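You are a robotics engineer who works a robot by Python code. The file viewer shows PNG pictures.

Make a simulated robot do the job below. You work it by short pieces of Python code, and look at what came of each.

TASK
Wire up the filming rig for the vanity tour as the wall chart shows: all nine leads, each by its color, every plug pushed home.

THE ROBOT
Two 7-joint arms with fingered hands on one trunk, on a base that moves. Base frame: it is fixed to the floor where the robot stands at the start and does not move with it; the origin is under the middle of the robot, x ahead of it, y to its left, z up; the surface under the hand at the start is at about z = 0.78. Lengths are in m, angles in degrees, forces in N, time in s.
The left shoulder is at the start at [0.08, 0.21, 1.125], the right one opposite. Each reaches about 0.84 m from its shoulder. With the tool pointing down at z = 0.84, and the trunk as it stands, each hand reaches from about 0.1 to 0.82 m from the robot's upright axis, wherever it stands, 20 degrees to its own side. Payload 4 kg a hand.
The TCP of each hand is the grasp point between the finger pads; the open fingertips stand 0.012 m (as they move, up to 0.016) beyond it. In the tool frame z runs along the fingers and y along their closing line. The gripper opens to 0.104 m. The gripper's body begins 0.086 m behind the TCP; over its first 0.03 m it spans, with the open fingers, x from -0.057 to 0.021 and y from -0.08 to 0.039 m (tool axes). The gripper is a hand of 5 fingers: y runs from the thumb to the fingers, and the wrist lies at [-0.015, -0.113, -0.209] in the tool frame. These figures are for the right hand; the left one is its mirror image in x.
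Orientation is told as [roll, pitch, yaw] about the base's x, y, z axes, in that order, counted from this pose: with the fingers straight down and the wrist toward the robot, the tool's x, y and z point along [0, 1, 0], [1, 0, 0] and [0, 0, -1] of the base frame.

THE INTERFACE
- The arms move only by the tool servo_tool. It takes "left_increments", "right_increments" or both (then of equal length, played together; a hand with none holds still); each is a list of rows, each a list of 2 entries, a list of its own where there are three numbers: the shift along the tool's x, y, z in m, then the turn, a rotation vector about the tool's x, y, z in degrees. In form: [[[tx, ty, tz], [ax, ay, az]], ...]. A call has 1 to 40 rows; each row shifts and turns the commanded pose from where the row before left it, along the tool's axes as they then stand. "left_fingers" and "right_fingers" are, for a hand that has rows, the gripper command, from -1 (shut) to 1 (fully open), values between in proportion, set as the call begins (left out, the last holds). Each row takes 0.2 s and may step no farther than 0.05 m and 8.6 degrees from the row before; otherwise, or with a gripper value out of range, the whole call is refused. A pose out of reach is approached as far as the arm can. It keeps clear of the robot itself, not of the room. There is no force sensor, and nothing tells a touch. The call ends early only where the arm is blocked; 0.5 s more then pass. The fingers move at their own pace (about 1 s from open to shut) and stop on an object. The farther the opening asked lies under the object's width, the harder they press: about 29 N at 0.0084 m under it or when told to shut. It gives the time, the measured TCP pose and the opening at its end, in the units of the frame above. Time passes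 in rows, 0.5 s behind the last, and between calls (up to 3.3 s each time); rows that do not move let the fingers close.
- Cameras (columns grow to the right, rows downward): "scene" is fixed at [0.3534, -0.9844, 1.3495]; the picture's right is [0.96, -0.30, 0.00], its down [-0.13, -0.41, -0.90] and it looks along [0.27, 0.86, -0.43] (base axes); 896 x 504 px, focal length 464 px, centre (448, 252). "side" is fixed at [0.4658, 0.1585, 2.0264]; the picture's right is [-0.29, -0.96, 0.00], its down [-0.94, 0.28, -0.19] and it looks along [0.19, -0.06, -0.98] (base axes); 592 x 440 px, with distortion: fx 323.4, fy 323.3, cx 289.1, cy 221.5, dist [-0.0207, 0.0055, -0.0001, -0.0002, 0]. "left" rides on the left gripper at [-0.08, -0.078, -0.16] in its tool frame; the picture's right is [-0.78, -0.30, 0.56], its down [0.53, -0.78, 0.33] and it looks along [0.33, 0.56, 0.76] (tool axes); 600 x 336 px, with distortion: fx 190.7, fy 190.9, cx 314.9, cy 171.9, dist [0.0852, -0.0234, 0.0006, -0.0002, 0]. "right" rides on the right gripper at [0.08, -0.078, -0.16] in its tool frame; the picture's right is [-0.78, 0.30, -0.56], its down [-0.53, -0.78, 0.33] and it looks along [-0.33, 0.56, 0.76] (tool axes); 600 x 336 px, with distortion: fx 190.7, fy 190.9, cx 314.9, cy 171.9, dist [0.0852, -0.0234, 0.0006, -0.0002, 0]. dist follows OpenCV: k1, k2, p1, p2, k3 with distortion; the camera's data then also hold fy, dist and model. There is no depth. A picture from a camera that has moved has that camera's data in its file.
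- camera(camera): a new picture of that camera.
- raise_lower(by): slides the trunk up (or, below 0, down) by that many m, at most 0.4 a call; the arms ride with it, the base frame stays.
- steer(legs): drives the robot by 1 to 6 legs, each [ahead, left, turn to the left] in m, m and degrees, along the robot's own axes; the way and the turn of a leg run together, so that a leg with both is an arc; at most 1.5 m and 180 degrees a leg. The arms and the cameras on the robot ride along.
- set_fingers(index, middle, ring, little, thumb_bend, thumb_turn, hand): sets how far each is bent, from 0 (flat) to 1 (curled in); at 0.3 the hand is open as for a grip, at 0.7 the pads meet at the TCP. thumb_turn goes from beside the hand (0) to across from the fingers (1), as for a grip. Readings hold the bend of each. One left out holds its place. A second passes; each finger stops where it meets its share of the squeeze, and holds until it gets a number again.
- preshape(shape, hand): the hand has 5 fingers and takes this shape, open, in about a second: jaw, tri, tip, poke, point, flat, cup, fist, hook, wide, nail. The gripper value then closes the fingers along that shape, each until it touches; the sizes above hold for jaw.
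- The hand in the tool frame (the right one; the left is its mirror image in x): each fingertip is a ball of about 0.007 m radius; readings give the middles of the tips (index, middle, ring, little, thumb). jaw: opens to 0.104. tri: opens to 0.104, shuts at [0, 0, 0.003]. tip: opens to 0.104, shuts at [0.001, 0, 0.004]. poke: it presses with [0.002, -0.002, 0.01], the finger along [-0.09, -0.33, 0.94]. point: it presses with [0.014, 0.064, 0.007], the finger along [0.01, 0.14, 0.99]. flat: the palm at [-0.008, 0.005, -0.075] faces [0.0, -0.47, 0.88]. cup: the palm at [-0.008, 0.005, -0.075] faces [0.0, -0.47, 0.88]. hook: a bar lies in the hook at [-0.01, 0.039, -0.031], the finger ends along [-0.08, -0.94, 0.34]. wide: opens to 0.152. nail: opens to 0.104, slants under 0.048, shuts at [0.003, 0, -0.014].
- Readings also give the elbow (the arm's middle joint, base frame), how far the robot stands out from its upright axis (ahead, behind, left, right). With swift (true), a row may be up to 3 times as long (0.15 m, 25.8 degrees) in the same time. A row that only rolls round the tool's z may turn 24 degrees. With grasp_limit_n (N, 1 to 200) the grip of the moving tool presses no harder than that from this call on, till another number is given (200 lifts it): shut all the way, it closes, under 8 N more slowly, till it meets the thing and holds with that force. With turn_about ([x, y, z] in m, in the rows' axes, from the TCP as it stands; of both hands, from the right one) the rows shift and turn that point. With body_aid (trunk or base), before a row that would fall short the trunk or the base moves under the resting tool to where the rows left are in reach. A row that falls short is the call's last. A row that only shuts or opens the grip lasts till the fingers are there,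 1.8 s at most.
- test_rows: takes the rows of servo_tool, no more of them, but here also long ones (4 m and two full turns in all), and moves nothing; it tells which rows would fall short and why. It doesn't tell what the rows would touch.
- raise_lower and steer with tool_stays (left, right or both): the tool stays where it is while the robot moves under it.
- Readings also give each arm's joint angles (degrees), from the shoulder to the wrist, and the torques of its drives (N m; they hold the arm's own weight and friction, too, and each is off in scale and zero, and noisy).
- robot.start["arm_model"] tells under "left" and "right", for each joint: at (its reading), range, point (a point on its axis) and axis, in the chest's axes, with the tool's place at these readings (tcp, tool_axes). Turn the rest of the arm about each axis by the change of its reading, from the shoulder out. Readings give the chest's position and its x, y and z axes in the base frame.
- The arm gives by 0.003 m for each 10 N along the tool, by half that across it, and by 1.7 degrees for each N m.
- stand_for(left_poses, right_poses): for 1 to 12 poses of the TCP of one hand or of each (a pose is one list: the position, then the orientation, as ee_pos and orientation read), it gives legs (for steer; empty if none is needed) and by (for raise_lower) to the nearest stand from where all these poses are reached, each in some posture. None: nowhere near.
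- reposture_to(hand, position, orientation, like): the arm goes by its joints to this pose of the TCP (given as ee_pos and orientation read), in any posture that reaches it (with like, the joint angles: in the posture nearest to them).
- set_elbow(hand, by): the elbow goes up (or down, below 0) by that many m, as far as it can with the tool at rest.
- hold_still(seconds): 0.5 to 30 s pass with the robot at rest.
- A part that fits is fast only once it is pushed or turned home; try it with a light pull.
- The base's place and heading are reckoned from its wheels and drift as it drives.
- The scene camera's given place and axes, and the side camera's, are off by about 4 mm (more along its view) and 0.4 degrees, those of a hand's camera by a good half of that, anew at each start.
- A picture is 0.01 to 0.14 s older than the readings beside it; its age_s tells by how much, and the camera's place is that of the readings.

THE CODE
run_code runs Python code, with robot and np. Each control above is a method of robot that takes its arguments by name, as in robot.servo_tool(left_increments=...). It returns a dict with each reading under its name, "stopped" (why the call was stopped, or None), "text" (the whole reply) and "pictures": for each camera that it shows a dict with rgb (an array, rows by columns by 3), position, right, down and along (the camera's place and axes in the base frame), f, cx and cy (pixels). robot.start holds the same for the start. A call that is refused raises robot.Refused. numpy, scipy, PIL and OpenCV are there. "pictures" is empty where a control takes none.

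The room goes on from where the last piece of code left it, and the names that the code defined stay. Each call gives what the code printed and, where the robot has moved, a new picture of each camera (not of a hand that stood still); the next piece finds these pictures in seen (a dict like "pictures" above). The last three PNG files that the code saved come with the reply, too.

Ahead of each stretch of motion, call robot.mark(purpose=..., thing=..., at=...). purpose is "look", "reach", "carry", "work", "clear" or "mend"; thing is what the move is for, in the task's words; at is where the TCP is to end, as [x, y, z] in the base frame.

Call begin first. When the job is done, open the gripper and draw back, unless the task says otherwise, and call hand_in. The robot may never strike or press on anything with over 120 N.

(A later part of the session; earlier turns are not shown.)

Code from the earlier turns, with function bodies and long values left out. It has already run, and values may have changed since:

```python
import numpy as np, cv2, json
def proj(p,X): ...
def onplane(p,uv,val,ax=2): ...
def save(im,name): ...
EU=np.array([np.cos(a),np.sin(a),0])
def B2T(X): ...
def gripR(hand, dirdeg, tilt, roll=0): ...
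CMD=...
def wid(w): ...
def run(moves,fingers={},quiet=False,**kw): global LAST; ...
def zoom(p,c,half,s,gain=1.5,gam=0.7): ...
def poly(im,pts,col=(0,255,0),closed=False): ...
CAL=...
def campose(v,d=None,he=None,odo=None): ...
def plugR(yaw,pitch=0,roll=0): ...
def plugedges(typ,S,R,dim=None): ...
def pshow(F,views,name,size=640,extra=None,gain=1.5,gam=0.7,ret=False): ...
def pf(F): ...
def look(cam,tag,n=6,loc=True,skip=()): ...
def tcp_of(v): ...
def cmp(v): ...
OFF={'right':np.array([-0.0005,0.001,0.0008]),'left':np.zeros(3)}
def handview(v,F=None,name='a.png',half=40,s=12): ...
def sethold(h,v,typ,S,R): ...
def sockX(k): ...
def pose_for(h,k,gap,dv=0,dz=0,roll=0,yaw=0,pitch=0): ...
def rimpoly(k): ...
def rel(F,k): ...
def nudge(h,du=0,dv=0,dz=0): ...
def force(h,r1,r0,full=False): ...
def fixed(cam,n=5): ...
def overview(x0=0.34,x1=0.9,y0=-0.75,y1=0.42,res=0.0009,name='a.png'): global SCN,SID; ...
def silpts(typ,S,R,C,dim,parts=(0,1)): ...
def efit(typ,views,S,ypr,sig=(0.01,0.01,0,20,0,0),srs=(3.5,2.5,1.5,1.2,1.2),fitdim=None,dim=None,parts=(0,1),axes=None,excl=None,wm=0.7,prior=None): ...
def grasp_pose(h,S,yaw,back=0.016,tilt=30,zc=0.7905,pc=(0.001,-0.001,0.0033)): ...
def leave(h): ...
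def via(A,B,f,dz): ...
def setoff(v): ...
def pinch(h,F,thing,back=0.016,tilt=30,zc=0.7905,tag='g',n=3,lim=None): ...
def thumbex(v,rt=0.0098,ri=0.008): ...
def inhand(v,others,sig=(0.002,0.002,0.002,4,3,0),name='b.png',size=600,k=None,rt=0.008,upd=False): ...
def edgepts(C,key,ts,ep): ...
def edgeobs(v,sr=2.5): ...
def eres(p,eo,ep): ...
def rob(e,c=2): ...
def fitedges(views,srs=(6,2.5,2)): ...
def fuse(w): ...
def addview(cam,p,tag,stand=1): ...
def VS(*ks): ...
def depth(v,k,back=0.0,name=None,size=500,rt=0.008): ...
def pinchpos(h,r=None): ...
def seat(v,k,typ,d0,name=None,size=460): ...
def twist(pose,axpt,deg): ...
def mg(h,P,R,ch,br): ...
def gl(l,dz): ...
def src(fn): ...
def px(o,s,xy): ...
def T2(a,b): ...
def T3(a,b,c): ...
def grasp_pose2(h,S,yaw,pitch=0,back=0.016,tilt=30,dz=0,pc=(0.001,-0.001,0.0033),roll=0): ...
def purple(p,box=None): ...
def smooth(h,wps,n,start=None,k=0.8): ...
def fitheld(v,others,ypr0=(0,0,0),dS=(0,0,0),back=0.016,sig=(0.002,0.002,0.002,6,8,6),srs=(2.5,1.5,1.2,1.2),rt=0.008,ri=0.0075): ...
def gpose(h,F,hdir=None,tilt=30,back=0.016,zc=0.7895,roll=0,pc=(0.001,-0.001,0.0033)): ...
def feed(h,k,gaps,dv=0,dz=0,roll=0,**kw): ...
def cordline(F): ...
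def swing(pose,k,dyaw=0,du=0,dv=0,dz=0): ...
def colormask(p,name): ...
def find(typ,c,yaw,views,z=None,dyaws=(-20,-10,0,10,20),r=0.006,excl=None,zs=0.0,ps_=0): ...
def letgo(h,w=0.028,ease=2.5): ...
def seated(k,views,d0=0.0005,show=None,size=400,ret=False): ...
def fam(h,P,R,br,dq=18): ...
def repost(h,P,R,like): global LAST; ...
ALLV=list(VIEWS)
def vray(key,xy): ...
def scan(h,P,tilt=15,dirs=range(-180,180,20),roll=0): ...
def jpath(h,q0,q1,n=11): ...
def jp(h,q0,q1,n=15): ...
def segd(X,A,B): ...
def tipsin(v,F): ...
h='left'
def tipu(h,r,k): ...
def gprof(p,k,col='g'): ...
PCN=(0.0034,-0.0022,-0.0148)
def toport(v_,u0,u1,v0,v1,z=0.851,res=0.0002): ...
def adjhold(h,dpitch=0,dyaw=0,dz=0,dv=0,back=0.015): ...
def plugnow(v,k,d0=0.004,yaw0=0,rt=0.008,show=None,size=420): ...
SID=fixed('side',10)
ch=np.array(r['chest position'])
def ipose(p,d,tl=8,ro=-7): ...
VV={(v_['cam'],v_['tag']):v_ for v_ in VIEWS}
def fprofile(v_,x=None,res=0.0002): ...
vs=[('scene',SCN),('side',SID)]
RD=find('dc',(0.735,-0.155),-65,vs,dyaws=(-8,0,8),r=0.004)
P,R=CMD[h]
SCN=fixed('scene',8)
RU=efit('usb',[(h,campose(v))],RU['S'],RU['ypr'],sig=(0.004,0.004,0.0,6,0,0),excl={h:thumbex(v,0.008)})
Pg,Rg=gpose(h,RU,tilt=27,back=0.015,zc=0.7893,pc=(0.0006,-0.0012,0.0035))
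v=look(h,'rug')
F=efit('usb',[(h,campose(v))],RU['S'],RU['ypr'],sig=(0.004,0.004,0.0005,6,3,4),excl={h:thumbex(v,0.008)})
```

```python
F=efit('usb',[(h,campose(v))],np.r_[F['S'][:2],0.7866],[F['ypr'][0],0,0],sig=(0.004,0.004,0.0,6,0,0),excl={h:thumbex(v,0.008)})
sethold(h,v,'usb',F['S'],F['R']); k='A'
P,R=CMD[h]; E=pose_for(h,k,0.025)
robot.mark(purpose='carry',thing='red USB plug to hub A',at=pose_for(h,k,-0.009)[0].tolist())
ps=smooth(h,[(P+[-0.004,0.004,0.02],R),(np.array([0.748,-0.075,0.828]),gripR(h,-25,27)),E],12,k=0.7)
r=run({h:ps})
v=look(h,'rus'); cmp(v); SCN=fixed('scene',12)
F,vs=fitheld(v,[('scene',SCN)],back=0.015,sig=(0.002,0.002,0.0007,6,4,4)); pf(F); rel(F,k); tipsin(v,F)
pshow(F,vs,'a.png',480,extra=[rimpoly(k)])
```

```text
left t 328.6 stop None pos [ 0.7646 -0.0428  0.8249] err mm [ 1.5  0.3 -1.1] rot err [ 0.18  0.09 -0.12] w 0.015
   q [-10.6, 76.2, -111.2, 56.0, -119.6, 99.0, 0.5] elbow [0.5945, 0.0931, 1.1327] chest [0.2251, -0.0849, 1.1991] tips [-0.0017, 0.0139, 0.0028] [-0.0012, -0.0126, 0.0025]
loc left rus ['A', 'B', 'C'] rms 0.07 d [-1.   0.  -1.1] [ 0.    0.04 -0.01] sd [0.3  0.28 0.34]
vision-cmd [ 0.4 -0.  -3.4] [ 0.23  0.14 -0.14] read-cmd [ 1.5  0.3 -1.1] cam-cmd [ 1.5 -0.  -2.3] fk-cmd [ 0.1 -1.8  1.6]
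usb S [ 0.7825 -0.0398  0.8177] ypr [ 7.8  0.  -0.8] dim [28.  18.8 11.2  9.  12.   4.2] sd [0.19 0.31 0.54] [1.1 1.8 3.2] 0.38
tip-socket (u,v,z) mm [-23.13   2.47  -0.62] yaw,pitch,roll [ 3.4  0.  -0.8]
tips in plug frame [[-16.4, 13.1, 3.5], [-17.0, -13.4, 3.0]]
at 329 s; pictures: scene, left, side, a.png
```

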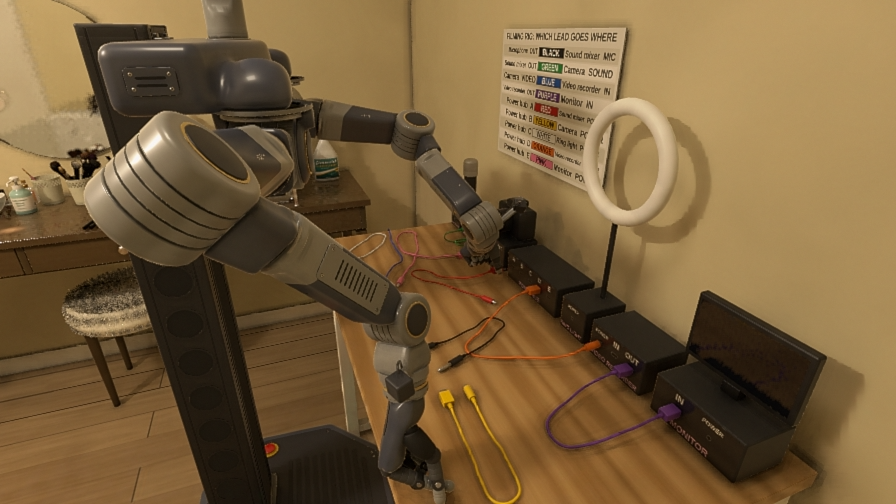

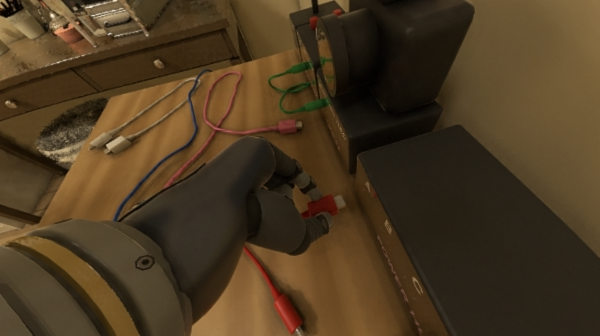

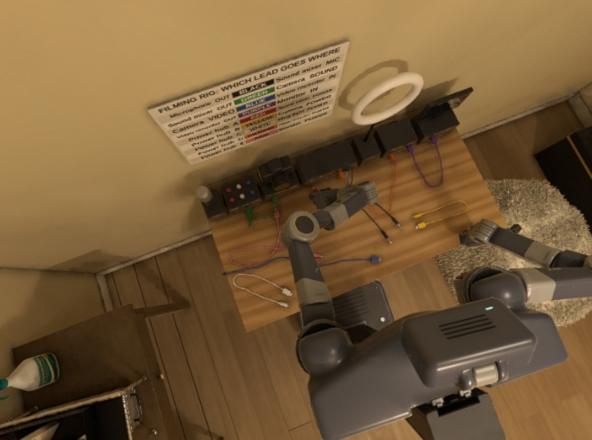

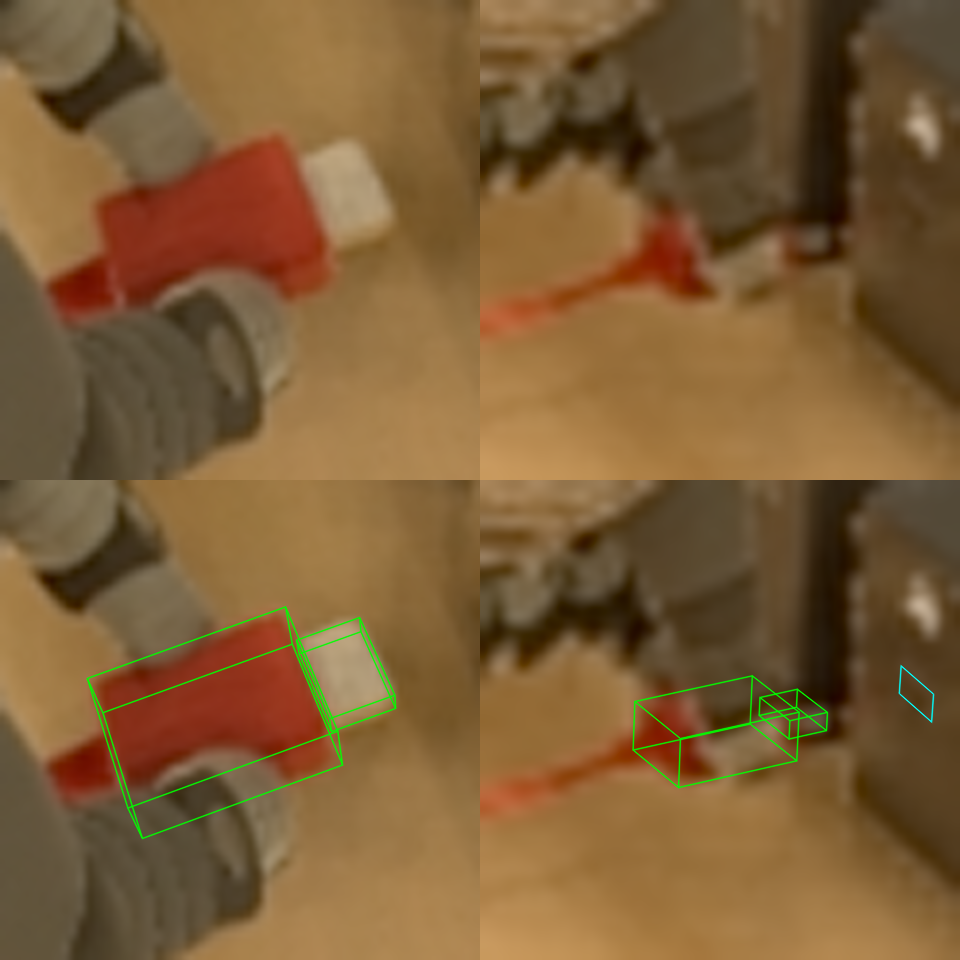

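```python
S1=fixed('scene',30)
def sceneshow(S_,F,k=None,half=(15,10),s=28,name='a.png',gain=2.4):
    c=proj(S_,F['S']-0.008*F['R'][:,0])[0]; im,f,o=zoom(S_,c,half,s,gain,0.7); raw=im.copy()
    for e in plugedges(F['typ'],F['S'],F['R']): poly(im,f(proj(S_,e)),(0,255,255))
    poly(im,f(proj(S_,np.array([F['S']-0.06*F['R'][:,0],F['S']-0.028*F['R'][:,0]]))),(255,255,0))
    if k: poly(im,f(proj(S_,rimpoly(k))),(255,0,255))
    save(np.vstack([raw,im]),name)
sceneshow(S1,F,k)
im,f,o=zoom(S1,proj(S1,sockX('C'))[0],(32,22),14,2.4,0.7)
for kk in 'ABCE': poly(im,f(proj(S1,rimpoly(kk))),(255,0,255))
for e in plugedges('usb',sockX('D'),plugR(CAL['ang'],0,0)): poly(im,f(proj(S1,e)),(0,255,255))
save(im,'b.png')
```

```text
at 329 s; pictures: a.png, b.png
```

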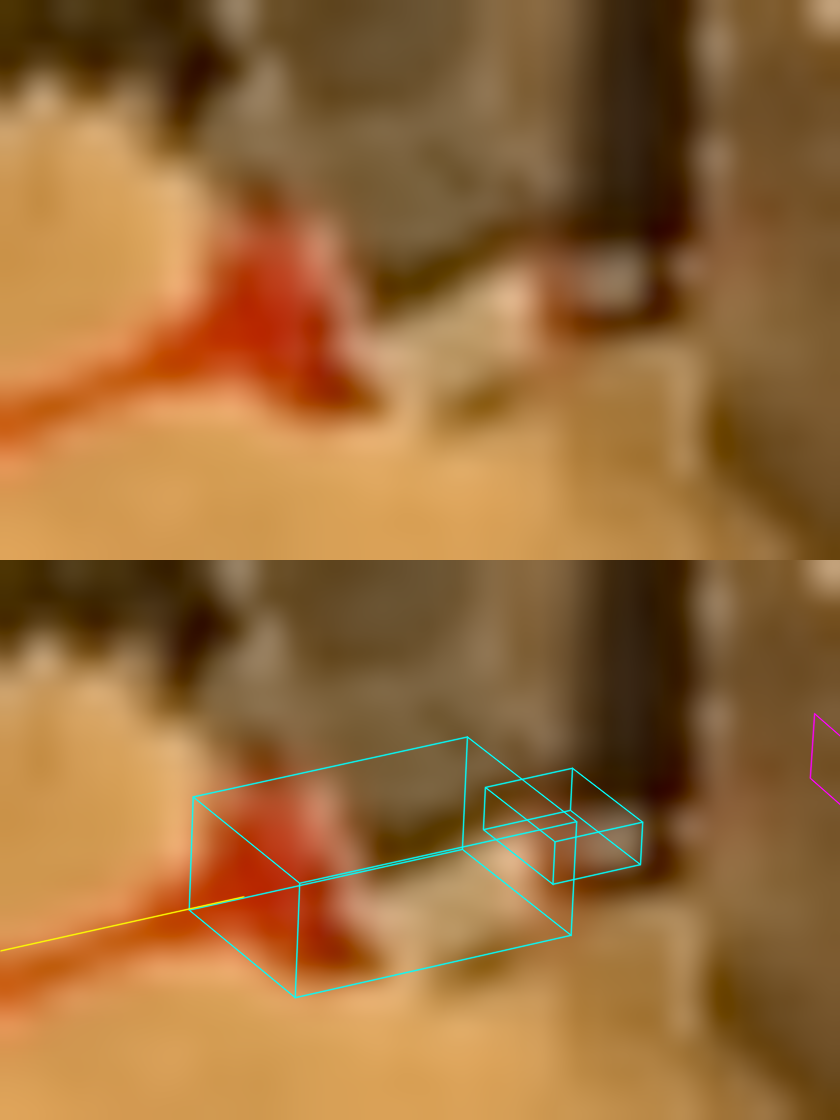

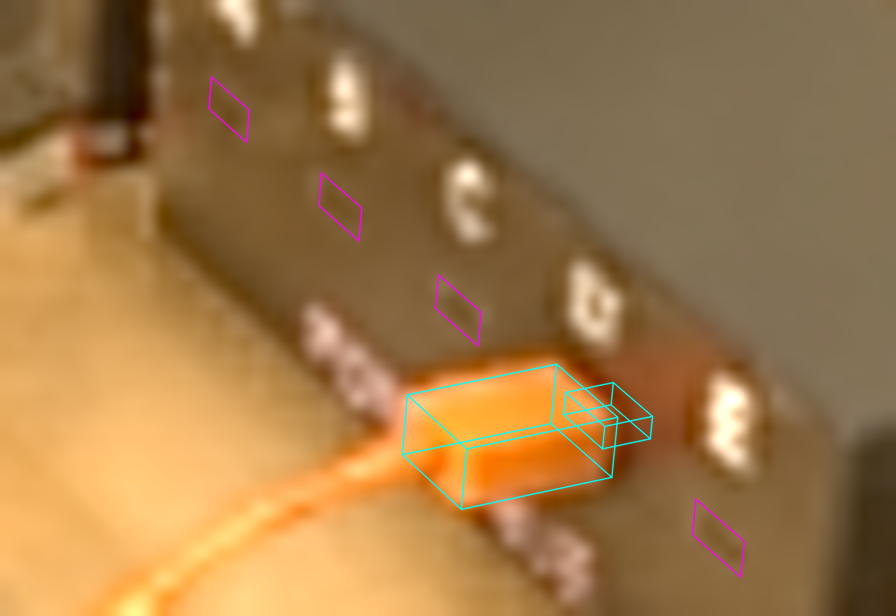

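```python
sethold(h,v,'usb',F['S'],F['R']); setoff(v); vref=v
r0=feed(h,k,[16,8,4,3],dz=0.2,quiet=True); tipu(h,r0,k)
v=look(h,'run',loc=True); cmp(v)
F,vs=fitheld(v,[],back=0.016,sig=(0.002,0.002,0.0003,6,1,1)); d=rel(F,k)
pshow(F,vs,'a.png',420,extra=[rimpoly(k)],gain=2.2)
```

```text
tip by reading (u,v,z) mm [-3.6 -0.   3.7] w 0.015 [-0.0017, 0.0139, 0.0028] [-0.0012, -0.0126, 0.0025]
no labels
vision-cmd [ 0.6  0.7 -0.9] [0.19 0.24 0.27] read-cmd [-0.2 -0.2  0.2] cam-cmd [ 0.6  0.7 -0.9] fk-cmd [-0.1 -1.8  2.3]
tip-socket (u,v,z) mm [-2.84  0.96  2.56] yaw,pitch,roll [ 0.6 -0.2  0.2]
at 330 s; pictures: scene, left, side, a.png
```

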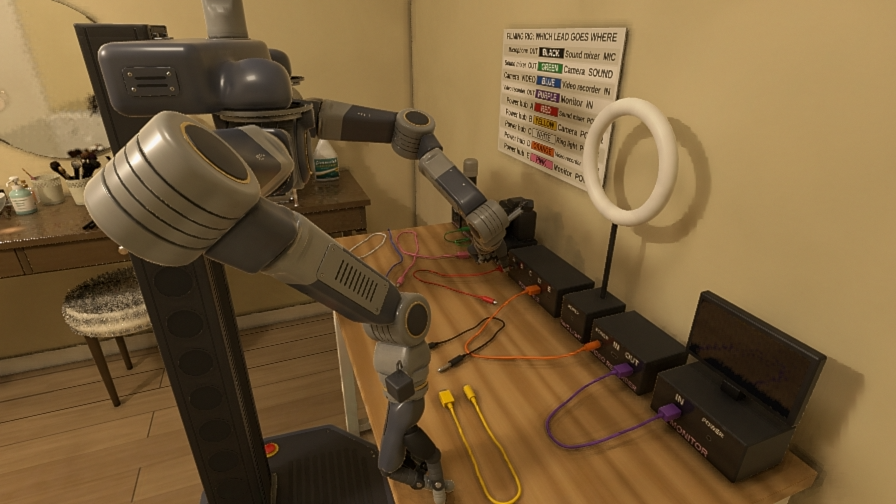

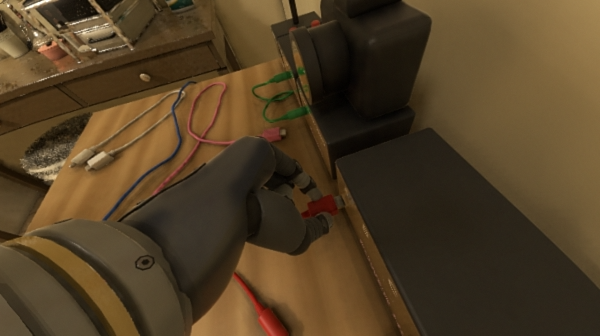

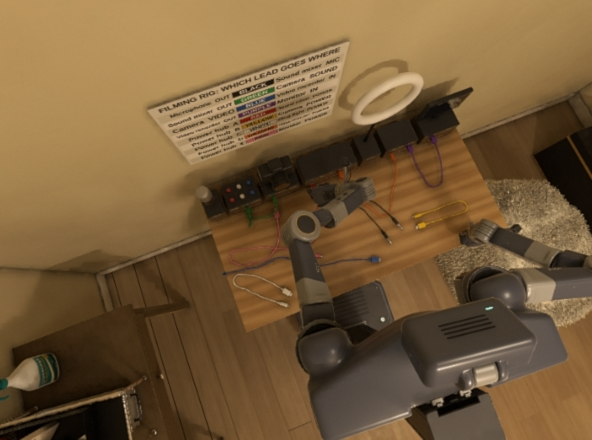

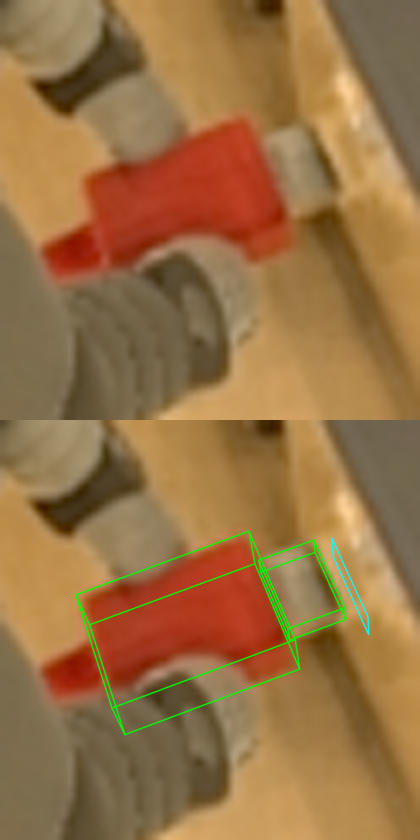

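```python
S1=fixed('scene',30)
Fi=dict(typ='usb',S=sockX(k)-0.012*EU,R=plugR(CAL['ang'],0,0))
sceneshow(S1,Fi,k,gain=2.8)
```

```text
at 330 s; pictures: a.png
```

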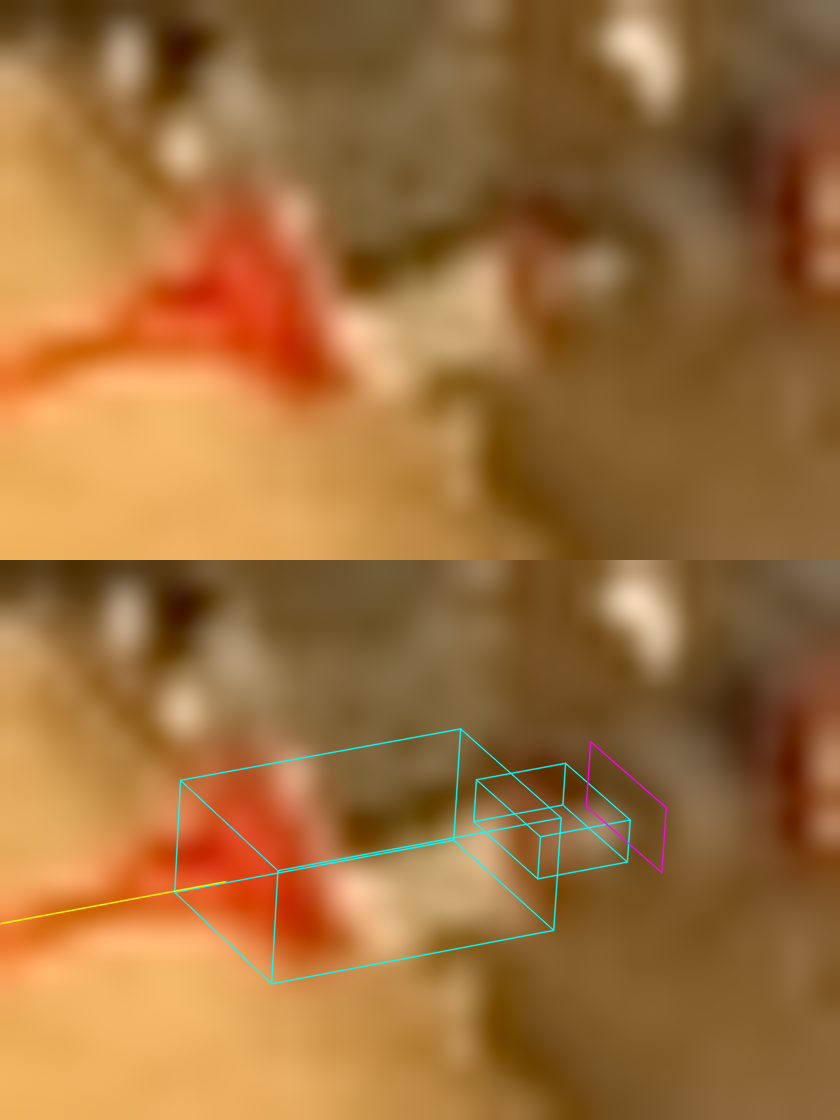

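```python
r=feed(h,k,[2,0,-2.5,-4],dz=-1.3,dv=-0.3,quiet=True); force(h,r,r0); tipu(h,r,k)
v=look(h,'ruin',loc=False); cmp(v)
F=plugnow(v,k,d0=0.006,show='a.png')
```

```text
hand pushes (u,v,z) N [ 2.9 -0.9 -0.5] resid [-1.   -0.27 -0.17 -0.78  0.01  0.04 -0.05]
  tip by reading (u,v,z) mm [1.7 0.3 1.1] w 0.0151 [-0.0017, 0.0139, 0.0028] [-0.0012, -0.0126, 0.0025]
vision-cmd [-0.7 -0.4 -2.1] [0.18 0.35 0.37] read-cmd [-1.9  0.2 -0.9] cam-cmd [-0.7 -0.4 -2.1] fk-cmd [-2.7 -0.9 -0.3]
shoulder gap mm 6.6 +- 0.2 sc 0.13 tip-socket (u,v,z) mm [2.43 0.02 0.  ] yaw,pitch,roll [ 1.4 -0.   0. ]
at 331 s; pictures: scene, left, side, a.png
```

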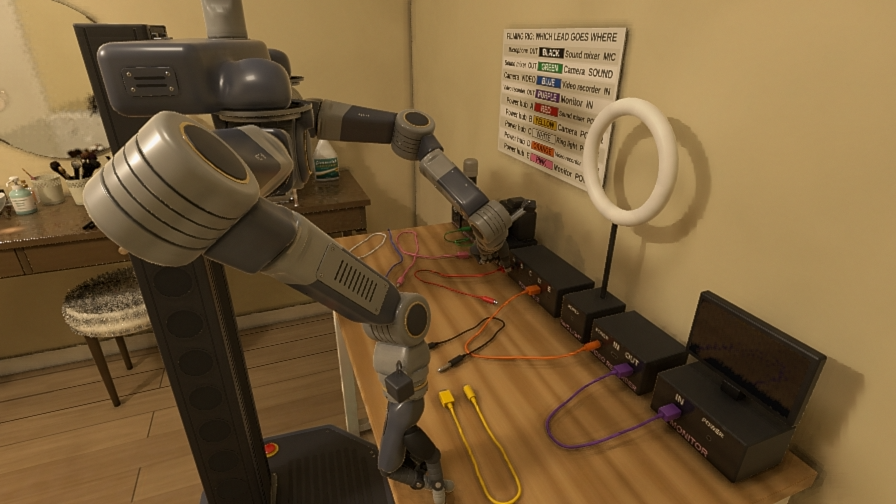

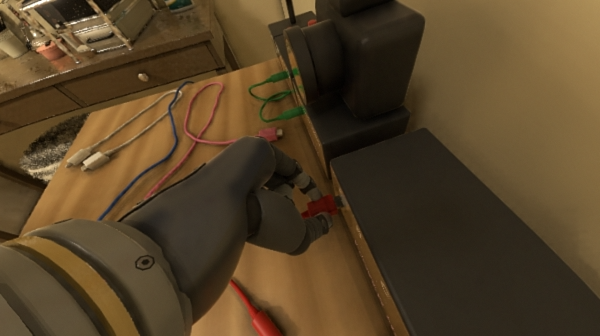

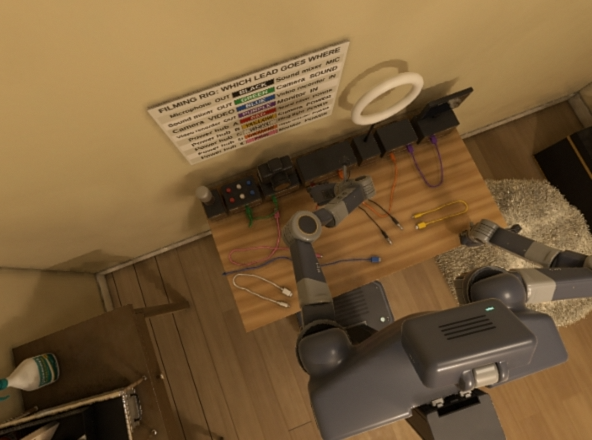

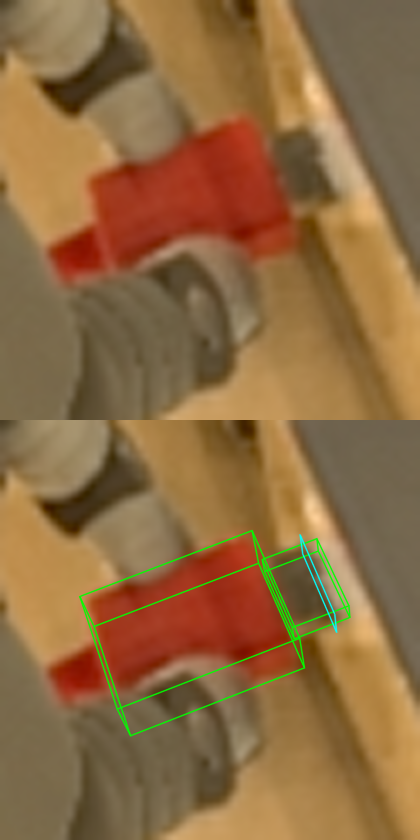

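```python
robot.mark(purpose='work',thing='push red USB plug home in hub A',at=pose_for(h,k,-0.009)[0].tolist())
r=feed(h,k,[-6.5,-9,-11],dz=-1.1,dv=-0.3,quiet=True); force(h,r,r0); tipu(h,r,k)
v=look(h,'ruin2',loc=False); cmp(v)
F=plugnow(v,k,d0=0.003,show='a.png')
```

```text
hand pushes (u,v,z) N [ 8.8 -1.2 -1.9] resid [-0.88 -0.11  0.06 -0.98  0.04  0.04 -0.08]
  tip by reading (u,v,z) mm [6.6 0.4 1.5] w 0.015 [-0.0007, 0.0137, 0.0038] [-0.0001, -0.0122, 0.002]
vision-cmd [-2.5  0.1 -1.1] [0.21 0.39 0.42] read-cmd [-4.   0.1 -0.6] cam-cmd [-2.5  0.1 -1.1] fk-cmd [-5.7 -0.6  0.4]
shoulder gap mm 2.6 +- 0.2 sc 0.09 tip-socket (u,v,z) mm [6.37 0.48 0.  ] yaw,pitch,roll [-0.7 -0.   0. ]
at 332 s; pictures: scene, left, side, a.png
```

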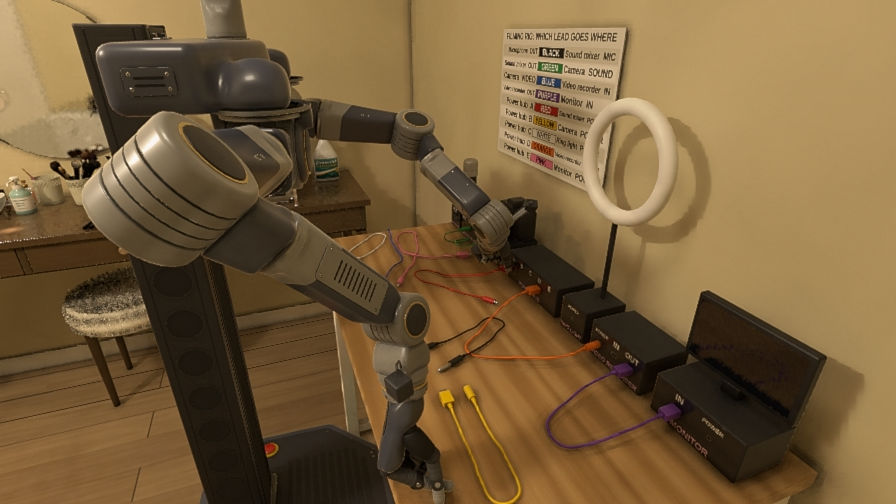

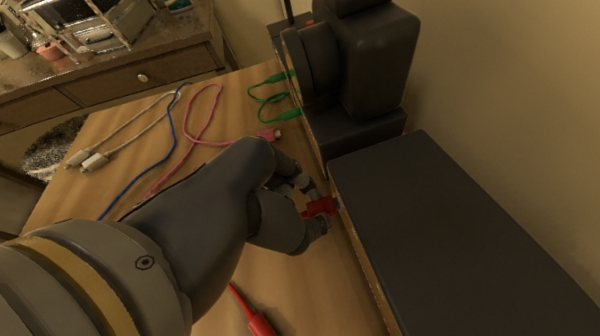

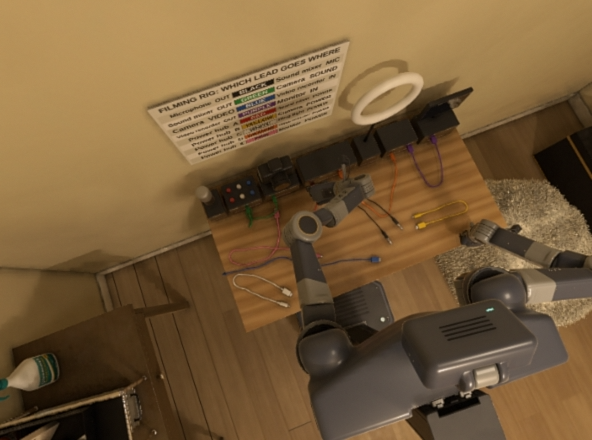

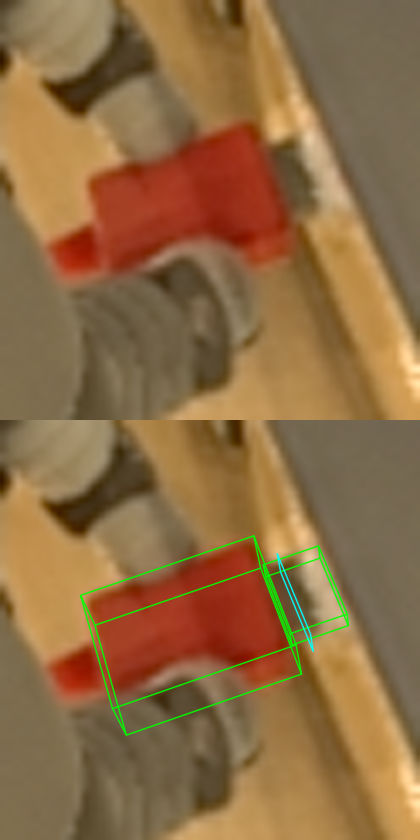

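```python
r=feed(h,k,[-14,-17,-19,-19],dz=-1.0,dv=-0.3,quiet=True); force(h,r,r0); tipu(h,r,k)
v=look(h,'ruin3',loc=False); cmp(v)
F=plugnow(v,k,d0=0.001,show='a.png')
```

```text
hand pushes (u,v,z) N [13.5 -2.2 -2.8] resid [-0.85  0.49 -0.03 -1.12  0.1   0.03 -0.11]
  tip by reading (u,v,z) mm [11.6  1.   1.8] w 0.015 [-0.0007, 0.0137, 0.0038] [0.0013, -0.0128, 0.0017]
vision-cmd [-6.5  0.4 -1.4] [0.26 0.74 0.42] read-cmd [-6.9  0.5 -0.3] cam-cmd [-6.5  0.4 -1.4] fk-cmd [-8.6 -1.4  1.1]
shoulder gap mm -0.3 +- 0.4 sc 0.09 tip-socket (u,v,z) mm [9.26 0.7  0.  ] yaw,pitch,roll [-1.9 -0.   0. ]
at 332 s; pictures: scene, left, side, a.png
```

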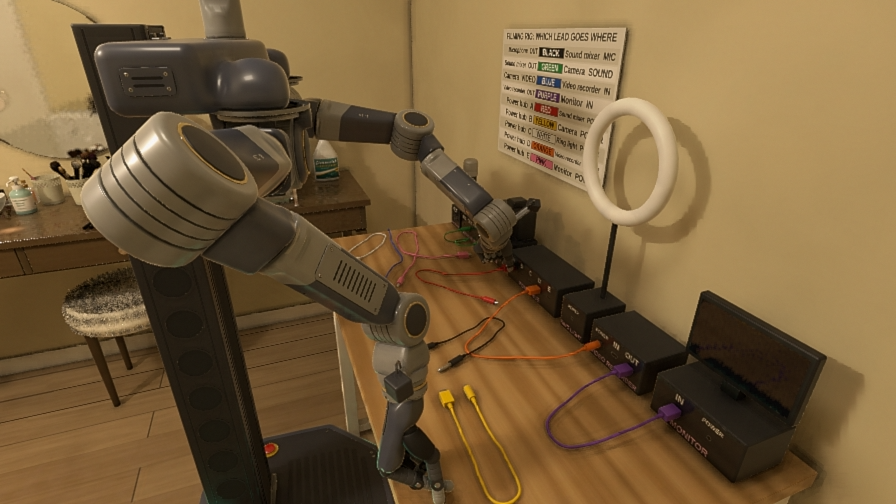

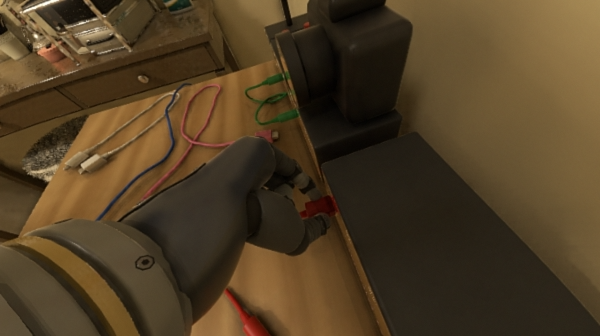

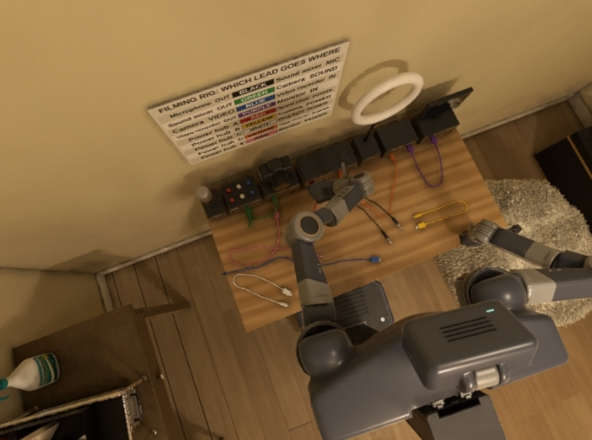

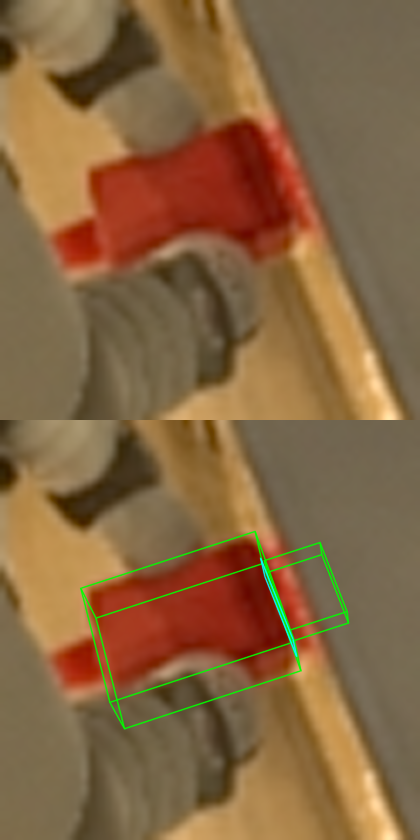

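```python
r=feed(h,k,[-12,-6,-6],dz=-1.0,dv=-0.3,quiet=True); force(h,r,r0); tipu(h,r,k)
v=look(h,'rupull',loc=False)
F=plugnow(v,k,d0=0.001,show='a.png',size=300)
SCN=fixed('scene',8); SID=fixed('side',8)
vs=[('scene',SCN),('left',campose(vref))]
c=onplane(SCN,[[494,302]],0.7866)[0]; print(c)
RD=find('dc',c[:2],-62,vs,dyaws=(-8,0,8),r=0.004); pf(RD); pshow(RD,vs,'b.png',300)
```

```text
hand pushes (u,v,z) N [-3.6  0.5  0.1] resid [-0.72 -0.28 -0.3  -0.35 -0.02  0.03 -0.01]
  tip by reading (u,v,z) mm [ 8.  -1.   2.3] w 0.0149 [-0.0017, 0.0144, 0.0044] [-0.0029, -0.014, 0.0033]
shoulder gap mm -0.7 +- 0.5 sc 0.12 tip-socket (u,v,z) mm [9.74 0.09 0.  ] yaw,pitch,roll [ 1.3 -0.   0. ]
[ 0.7258 -0.1362  0.7866]
dc S [ 0.7246 -0.1309  0.787 ] ypr [-57.4   0.    0. ] dim [28.  11.8 11.8  9.   5.5  5.5] sd [0.19 0.23 0.  ] [0.6 0.  0. ] 0.48
at 333 s; pictures: scene, left, side, a.png, b.png
```

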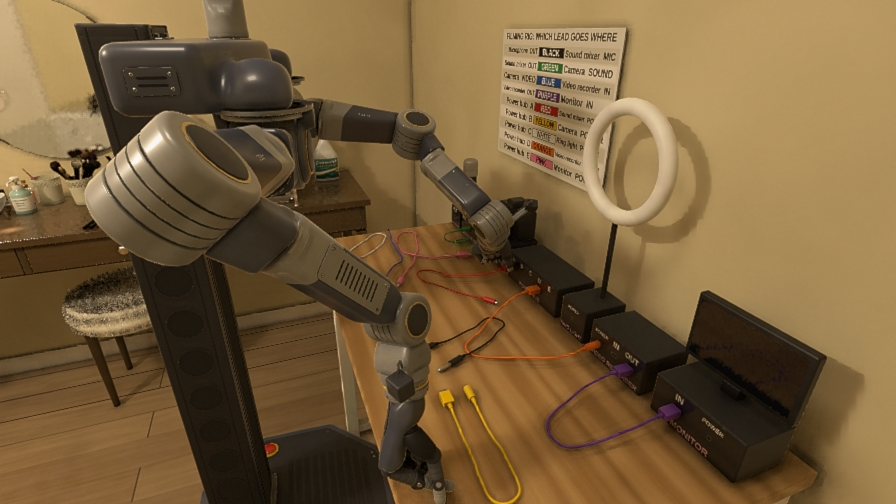

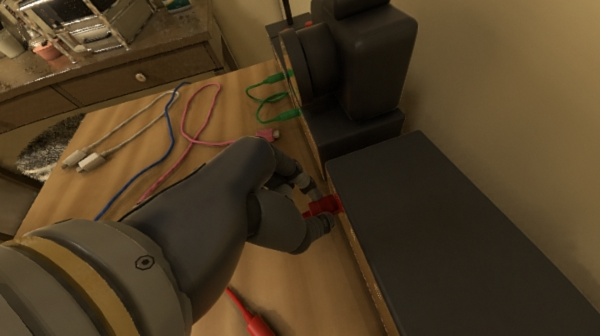

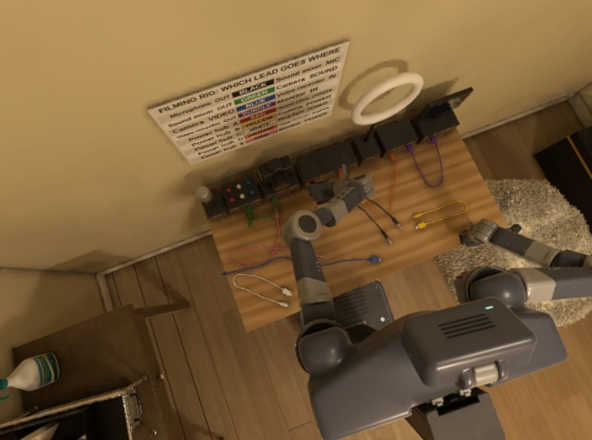

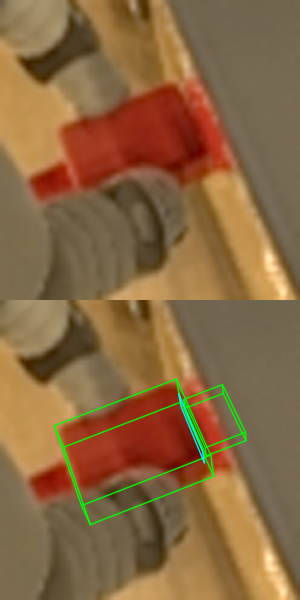

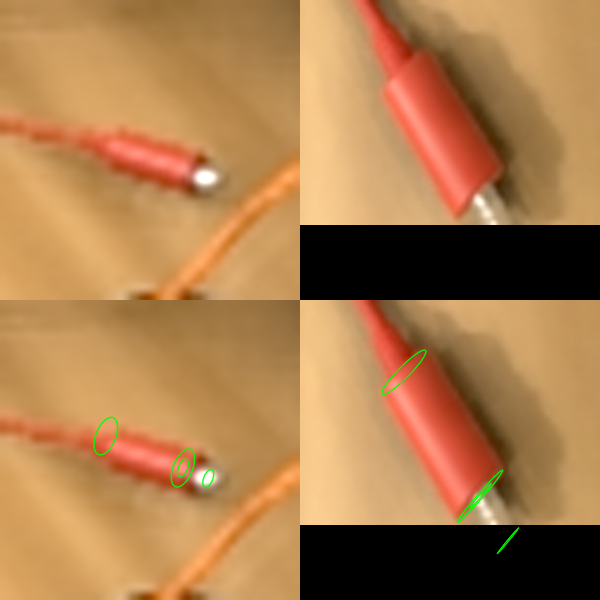

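```python
RD=find('dc',(0.726,-0.134),-53,[('scene',SCN)],dyaws=(-6,0,6),r=0.003); pf(RD)
P,R=nudge(h,2.5)
robot.mark(purpose='clear',thing='red USB plug in hub A',at=(P-0.012*EU+[0,0,0.022]).tolist())
r=run({h:[(P,R)]*2},{h:wid(0.030)},quiet=True)
OFF[h]=np.array([-0.0002,-0.0002,-0.0018])
Pg,Rg=gpose(h,RD,tilt=17,back=0.016,zc=0.7871,pc=PCN)
robot.mark(purpose='reach',thing='red lead, round plug',at=Pg.tolist())
r=run({h:smooth(h,[(P-0.012*EU+[0,0,0.02],R),(np.array([0.735,-0.085,0.845]),gripR(h,-28,21))],7,k=0.6)},quiet=True)
r=robot.preshape(shape='nail',hand=h)
r=run({h:smooth(h,[(Pg+[0,0,0.03],Rg)],6,k=0.6)},{h:wid(0.026)})
v=look(h,'rdh'); cmp(v); SCN=fixed('scene',8)
RD=efit('dc',[(h,campose(v)),('scene',SCN)],np.r_[RD['S'][:2],0.7866],RD['ypr'],sig=(0.004,0.004,0.0,6,0,0),excl={h:thumbex(v,0.008)}); pf(RD); tipsin(v,RD)
handview(v,RD,'a.png',45,6)
```

```text
dc S [ 0.7241 -0.1323  0.787 ] ypr [-50.1   0.    0. ] dim [28.  11.8 11.8  9.   5.5  5.5] sd [0.96 1.16 0.  ] [3.9 0.  0. ] 0.3
left t 338.7 stop None pos [ 0.7166 -0.1198  0.8027] err mm [ 0.2 -0.6 -1.1] rot err [-0.14  0.01  0.03] w 0.0263
   q [-4.7, 80.4, -122.0, 81.0, -134.7, 76.0, -27.9] elbow [0.5979, 0.1212, 1.1633] chest [0.2246, -0.0841, 1.1999] tips [-0.0035, 0.0179, -0.0141] [-0.0018, -0.0218, -0.0152]
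loc left rdh ['mixPOW', 'camSND', 'camPOW', 'camVID', 'A', 'B', 'C', 'D', 'E', 'nHub1'] rms 0.11 d [-0.6  0.8 -0.2] [ 0.04 -0.01 -0.03] sd [0.31 0.17 0.29]
vision-cmd [ 0.3 -0.2 -2.3] [-0.04 -0.02 -0.  ] read-cmd [ 0.2 -0.6 -1.1] cam-cmd [ 0.8 -1.2 -2.1] fk-cmd [-1.3 -2.  -0.1]
dc S [ 0.7277 -0.1339  0.7866] ypr [-50.2   0.    0. ] dim [28.  11.8 11.8  9.   5.5  5.5] sd [0.25 0.27 0.  ] [0.8 0.  0. ] 0.32
tips in plug frame [[-18.9, 18.7, 29.4], [-20.8, -21.0, 29.9]]
at 339 s; pictures: scene, left, side, a.png
```

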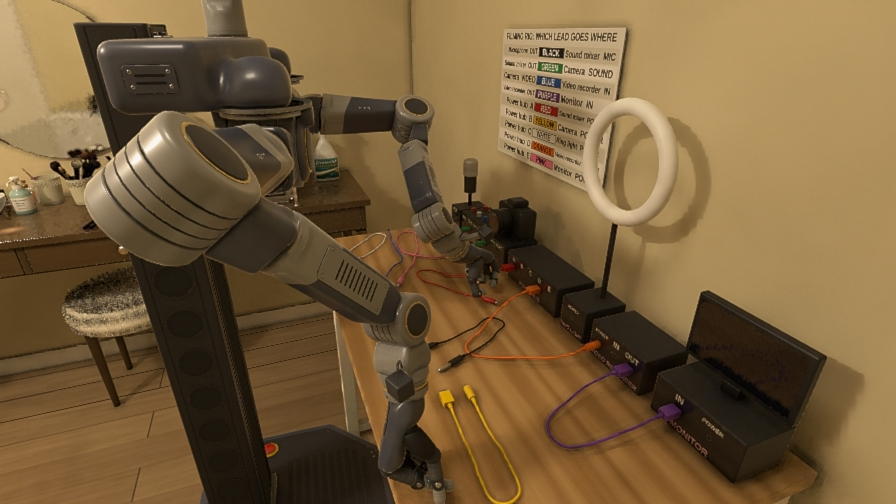

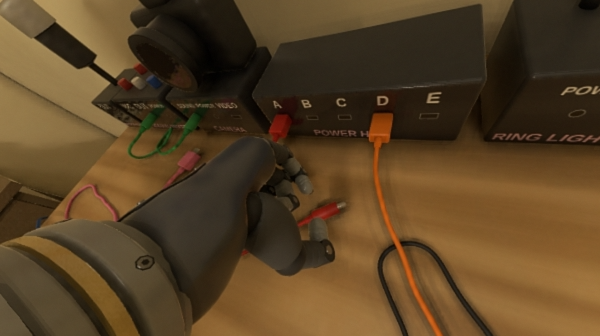

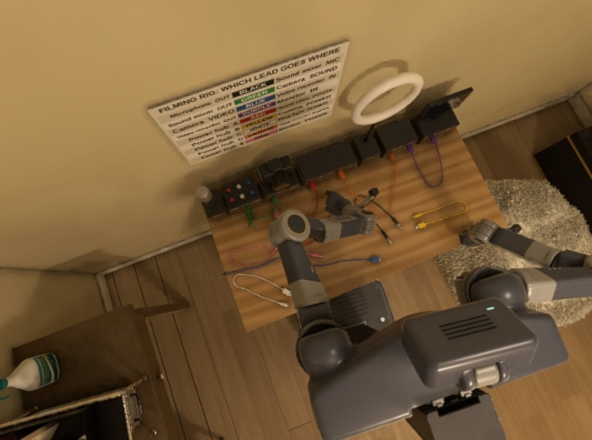

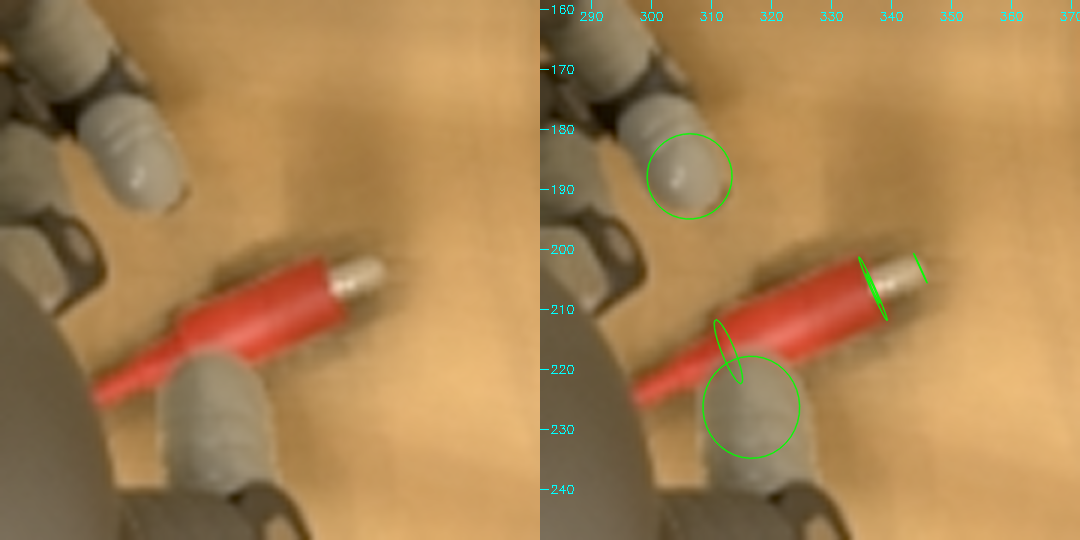

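```python
seated('A',[(h,campose(v)),('scene',SCN)],show='b.png',size=260)
def nailpick(h,v,F,tag,tilt=17,back=0.017,zc=0.7872,hdir=None,roll=0):
    setoff(v); Pg,Rg=gpose(h,F,hdir=hdir,tilt=tilt,back=back,zc=zc,pc=PCN,roll=roll); print('step',np.round(Pg-CMD[h][0],4))
    r=run({h:smooth(h,[(Pg,Rg)],3)},quiet=True)
    if r['stopped']: return None,None
    r=run({h:[(Pg,Rg)]*3},{h:-1},grasp_limit_n=5)
    v=look(h,tag); cmp(v)
    F=efit(F['typ'],[(h,campose(v))],np.r_[F['S'][:2],0.7866],[F['ypr'][0],0,0],sig=(0.004,0.004,0,6,0,0),excl={h:thumbex(v,0.008)}); pf(F); tipsin(v,F)
    handview(v,F,'a.png',45,6); sethold(h,v,F['typ'],F['S'],F['R']); return v,F
v,F=nailpick(h,v,RD,'rdg')
```

```text
A shoulder gap mm 0.6 +- 0.6 sc 0.25 tip-socket (u,v,z) mm [8.36 0.2  1.05] yaw,pitch,roll [1.7 0.8 0. ]
step [ 0.0025 -0.0008 -0.0294]
left t 341.6 stop None pos [ 0.7181 -0.1205  0.7745] err mm [-0.8 -0.5  0.2] rot err [-0.14  0.01  0.22] w 0.0075
   q [-6.1, 76.9, -123.8, 76.6, -136.7, 73.4, -26.9] elbow [0.5948, 0.1121, 1.1433] chest [0.2247, -0.0842, 1.1999] tips [-0.0044, 0.0103, -0.0134] [-0.003, -0.0128, -0.0141]
loc left rdg ['mixMIC', 'mixPOW', 'camSND', 'camPOW', 'camVID', 'A', 'B', 'C', 'D', 'E', 'nCam', 'nHub1'] rms 0.14 d [-0.7  0.9 -1.3] [ 0.01 -0.   -0.08] sd [0.26 0.11 0.25]
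vision-cmd [-0.6  0.  -1.9] [-0.08  0.01  0.14] read-cmd [-0.8 -0.5  0.2] cam-cmd [-0.  -0.9 -0.6] fk-cmd [-1.  -1.4  0.9]
dc S [ 0.7273 -0.1345  0.7866] ypr [-52.6   0.    0. ] dim [28.  11.8 11.8  9.   5.5  5.5] sd [0.3  0.35 0.  ] [0.8 0.  0. ] 0.3
tips in plug frame [[-17.2, 12.1, -0.0], [-17.7, -11.1, 0.2]]
at 342 s; pictures: scene, left, side, b.png, a.png
```

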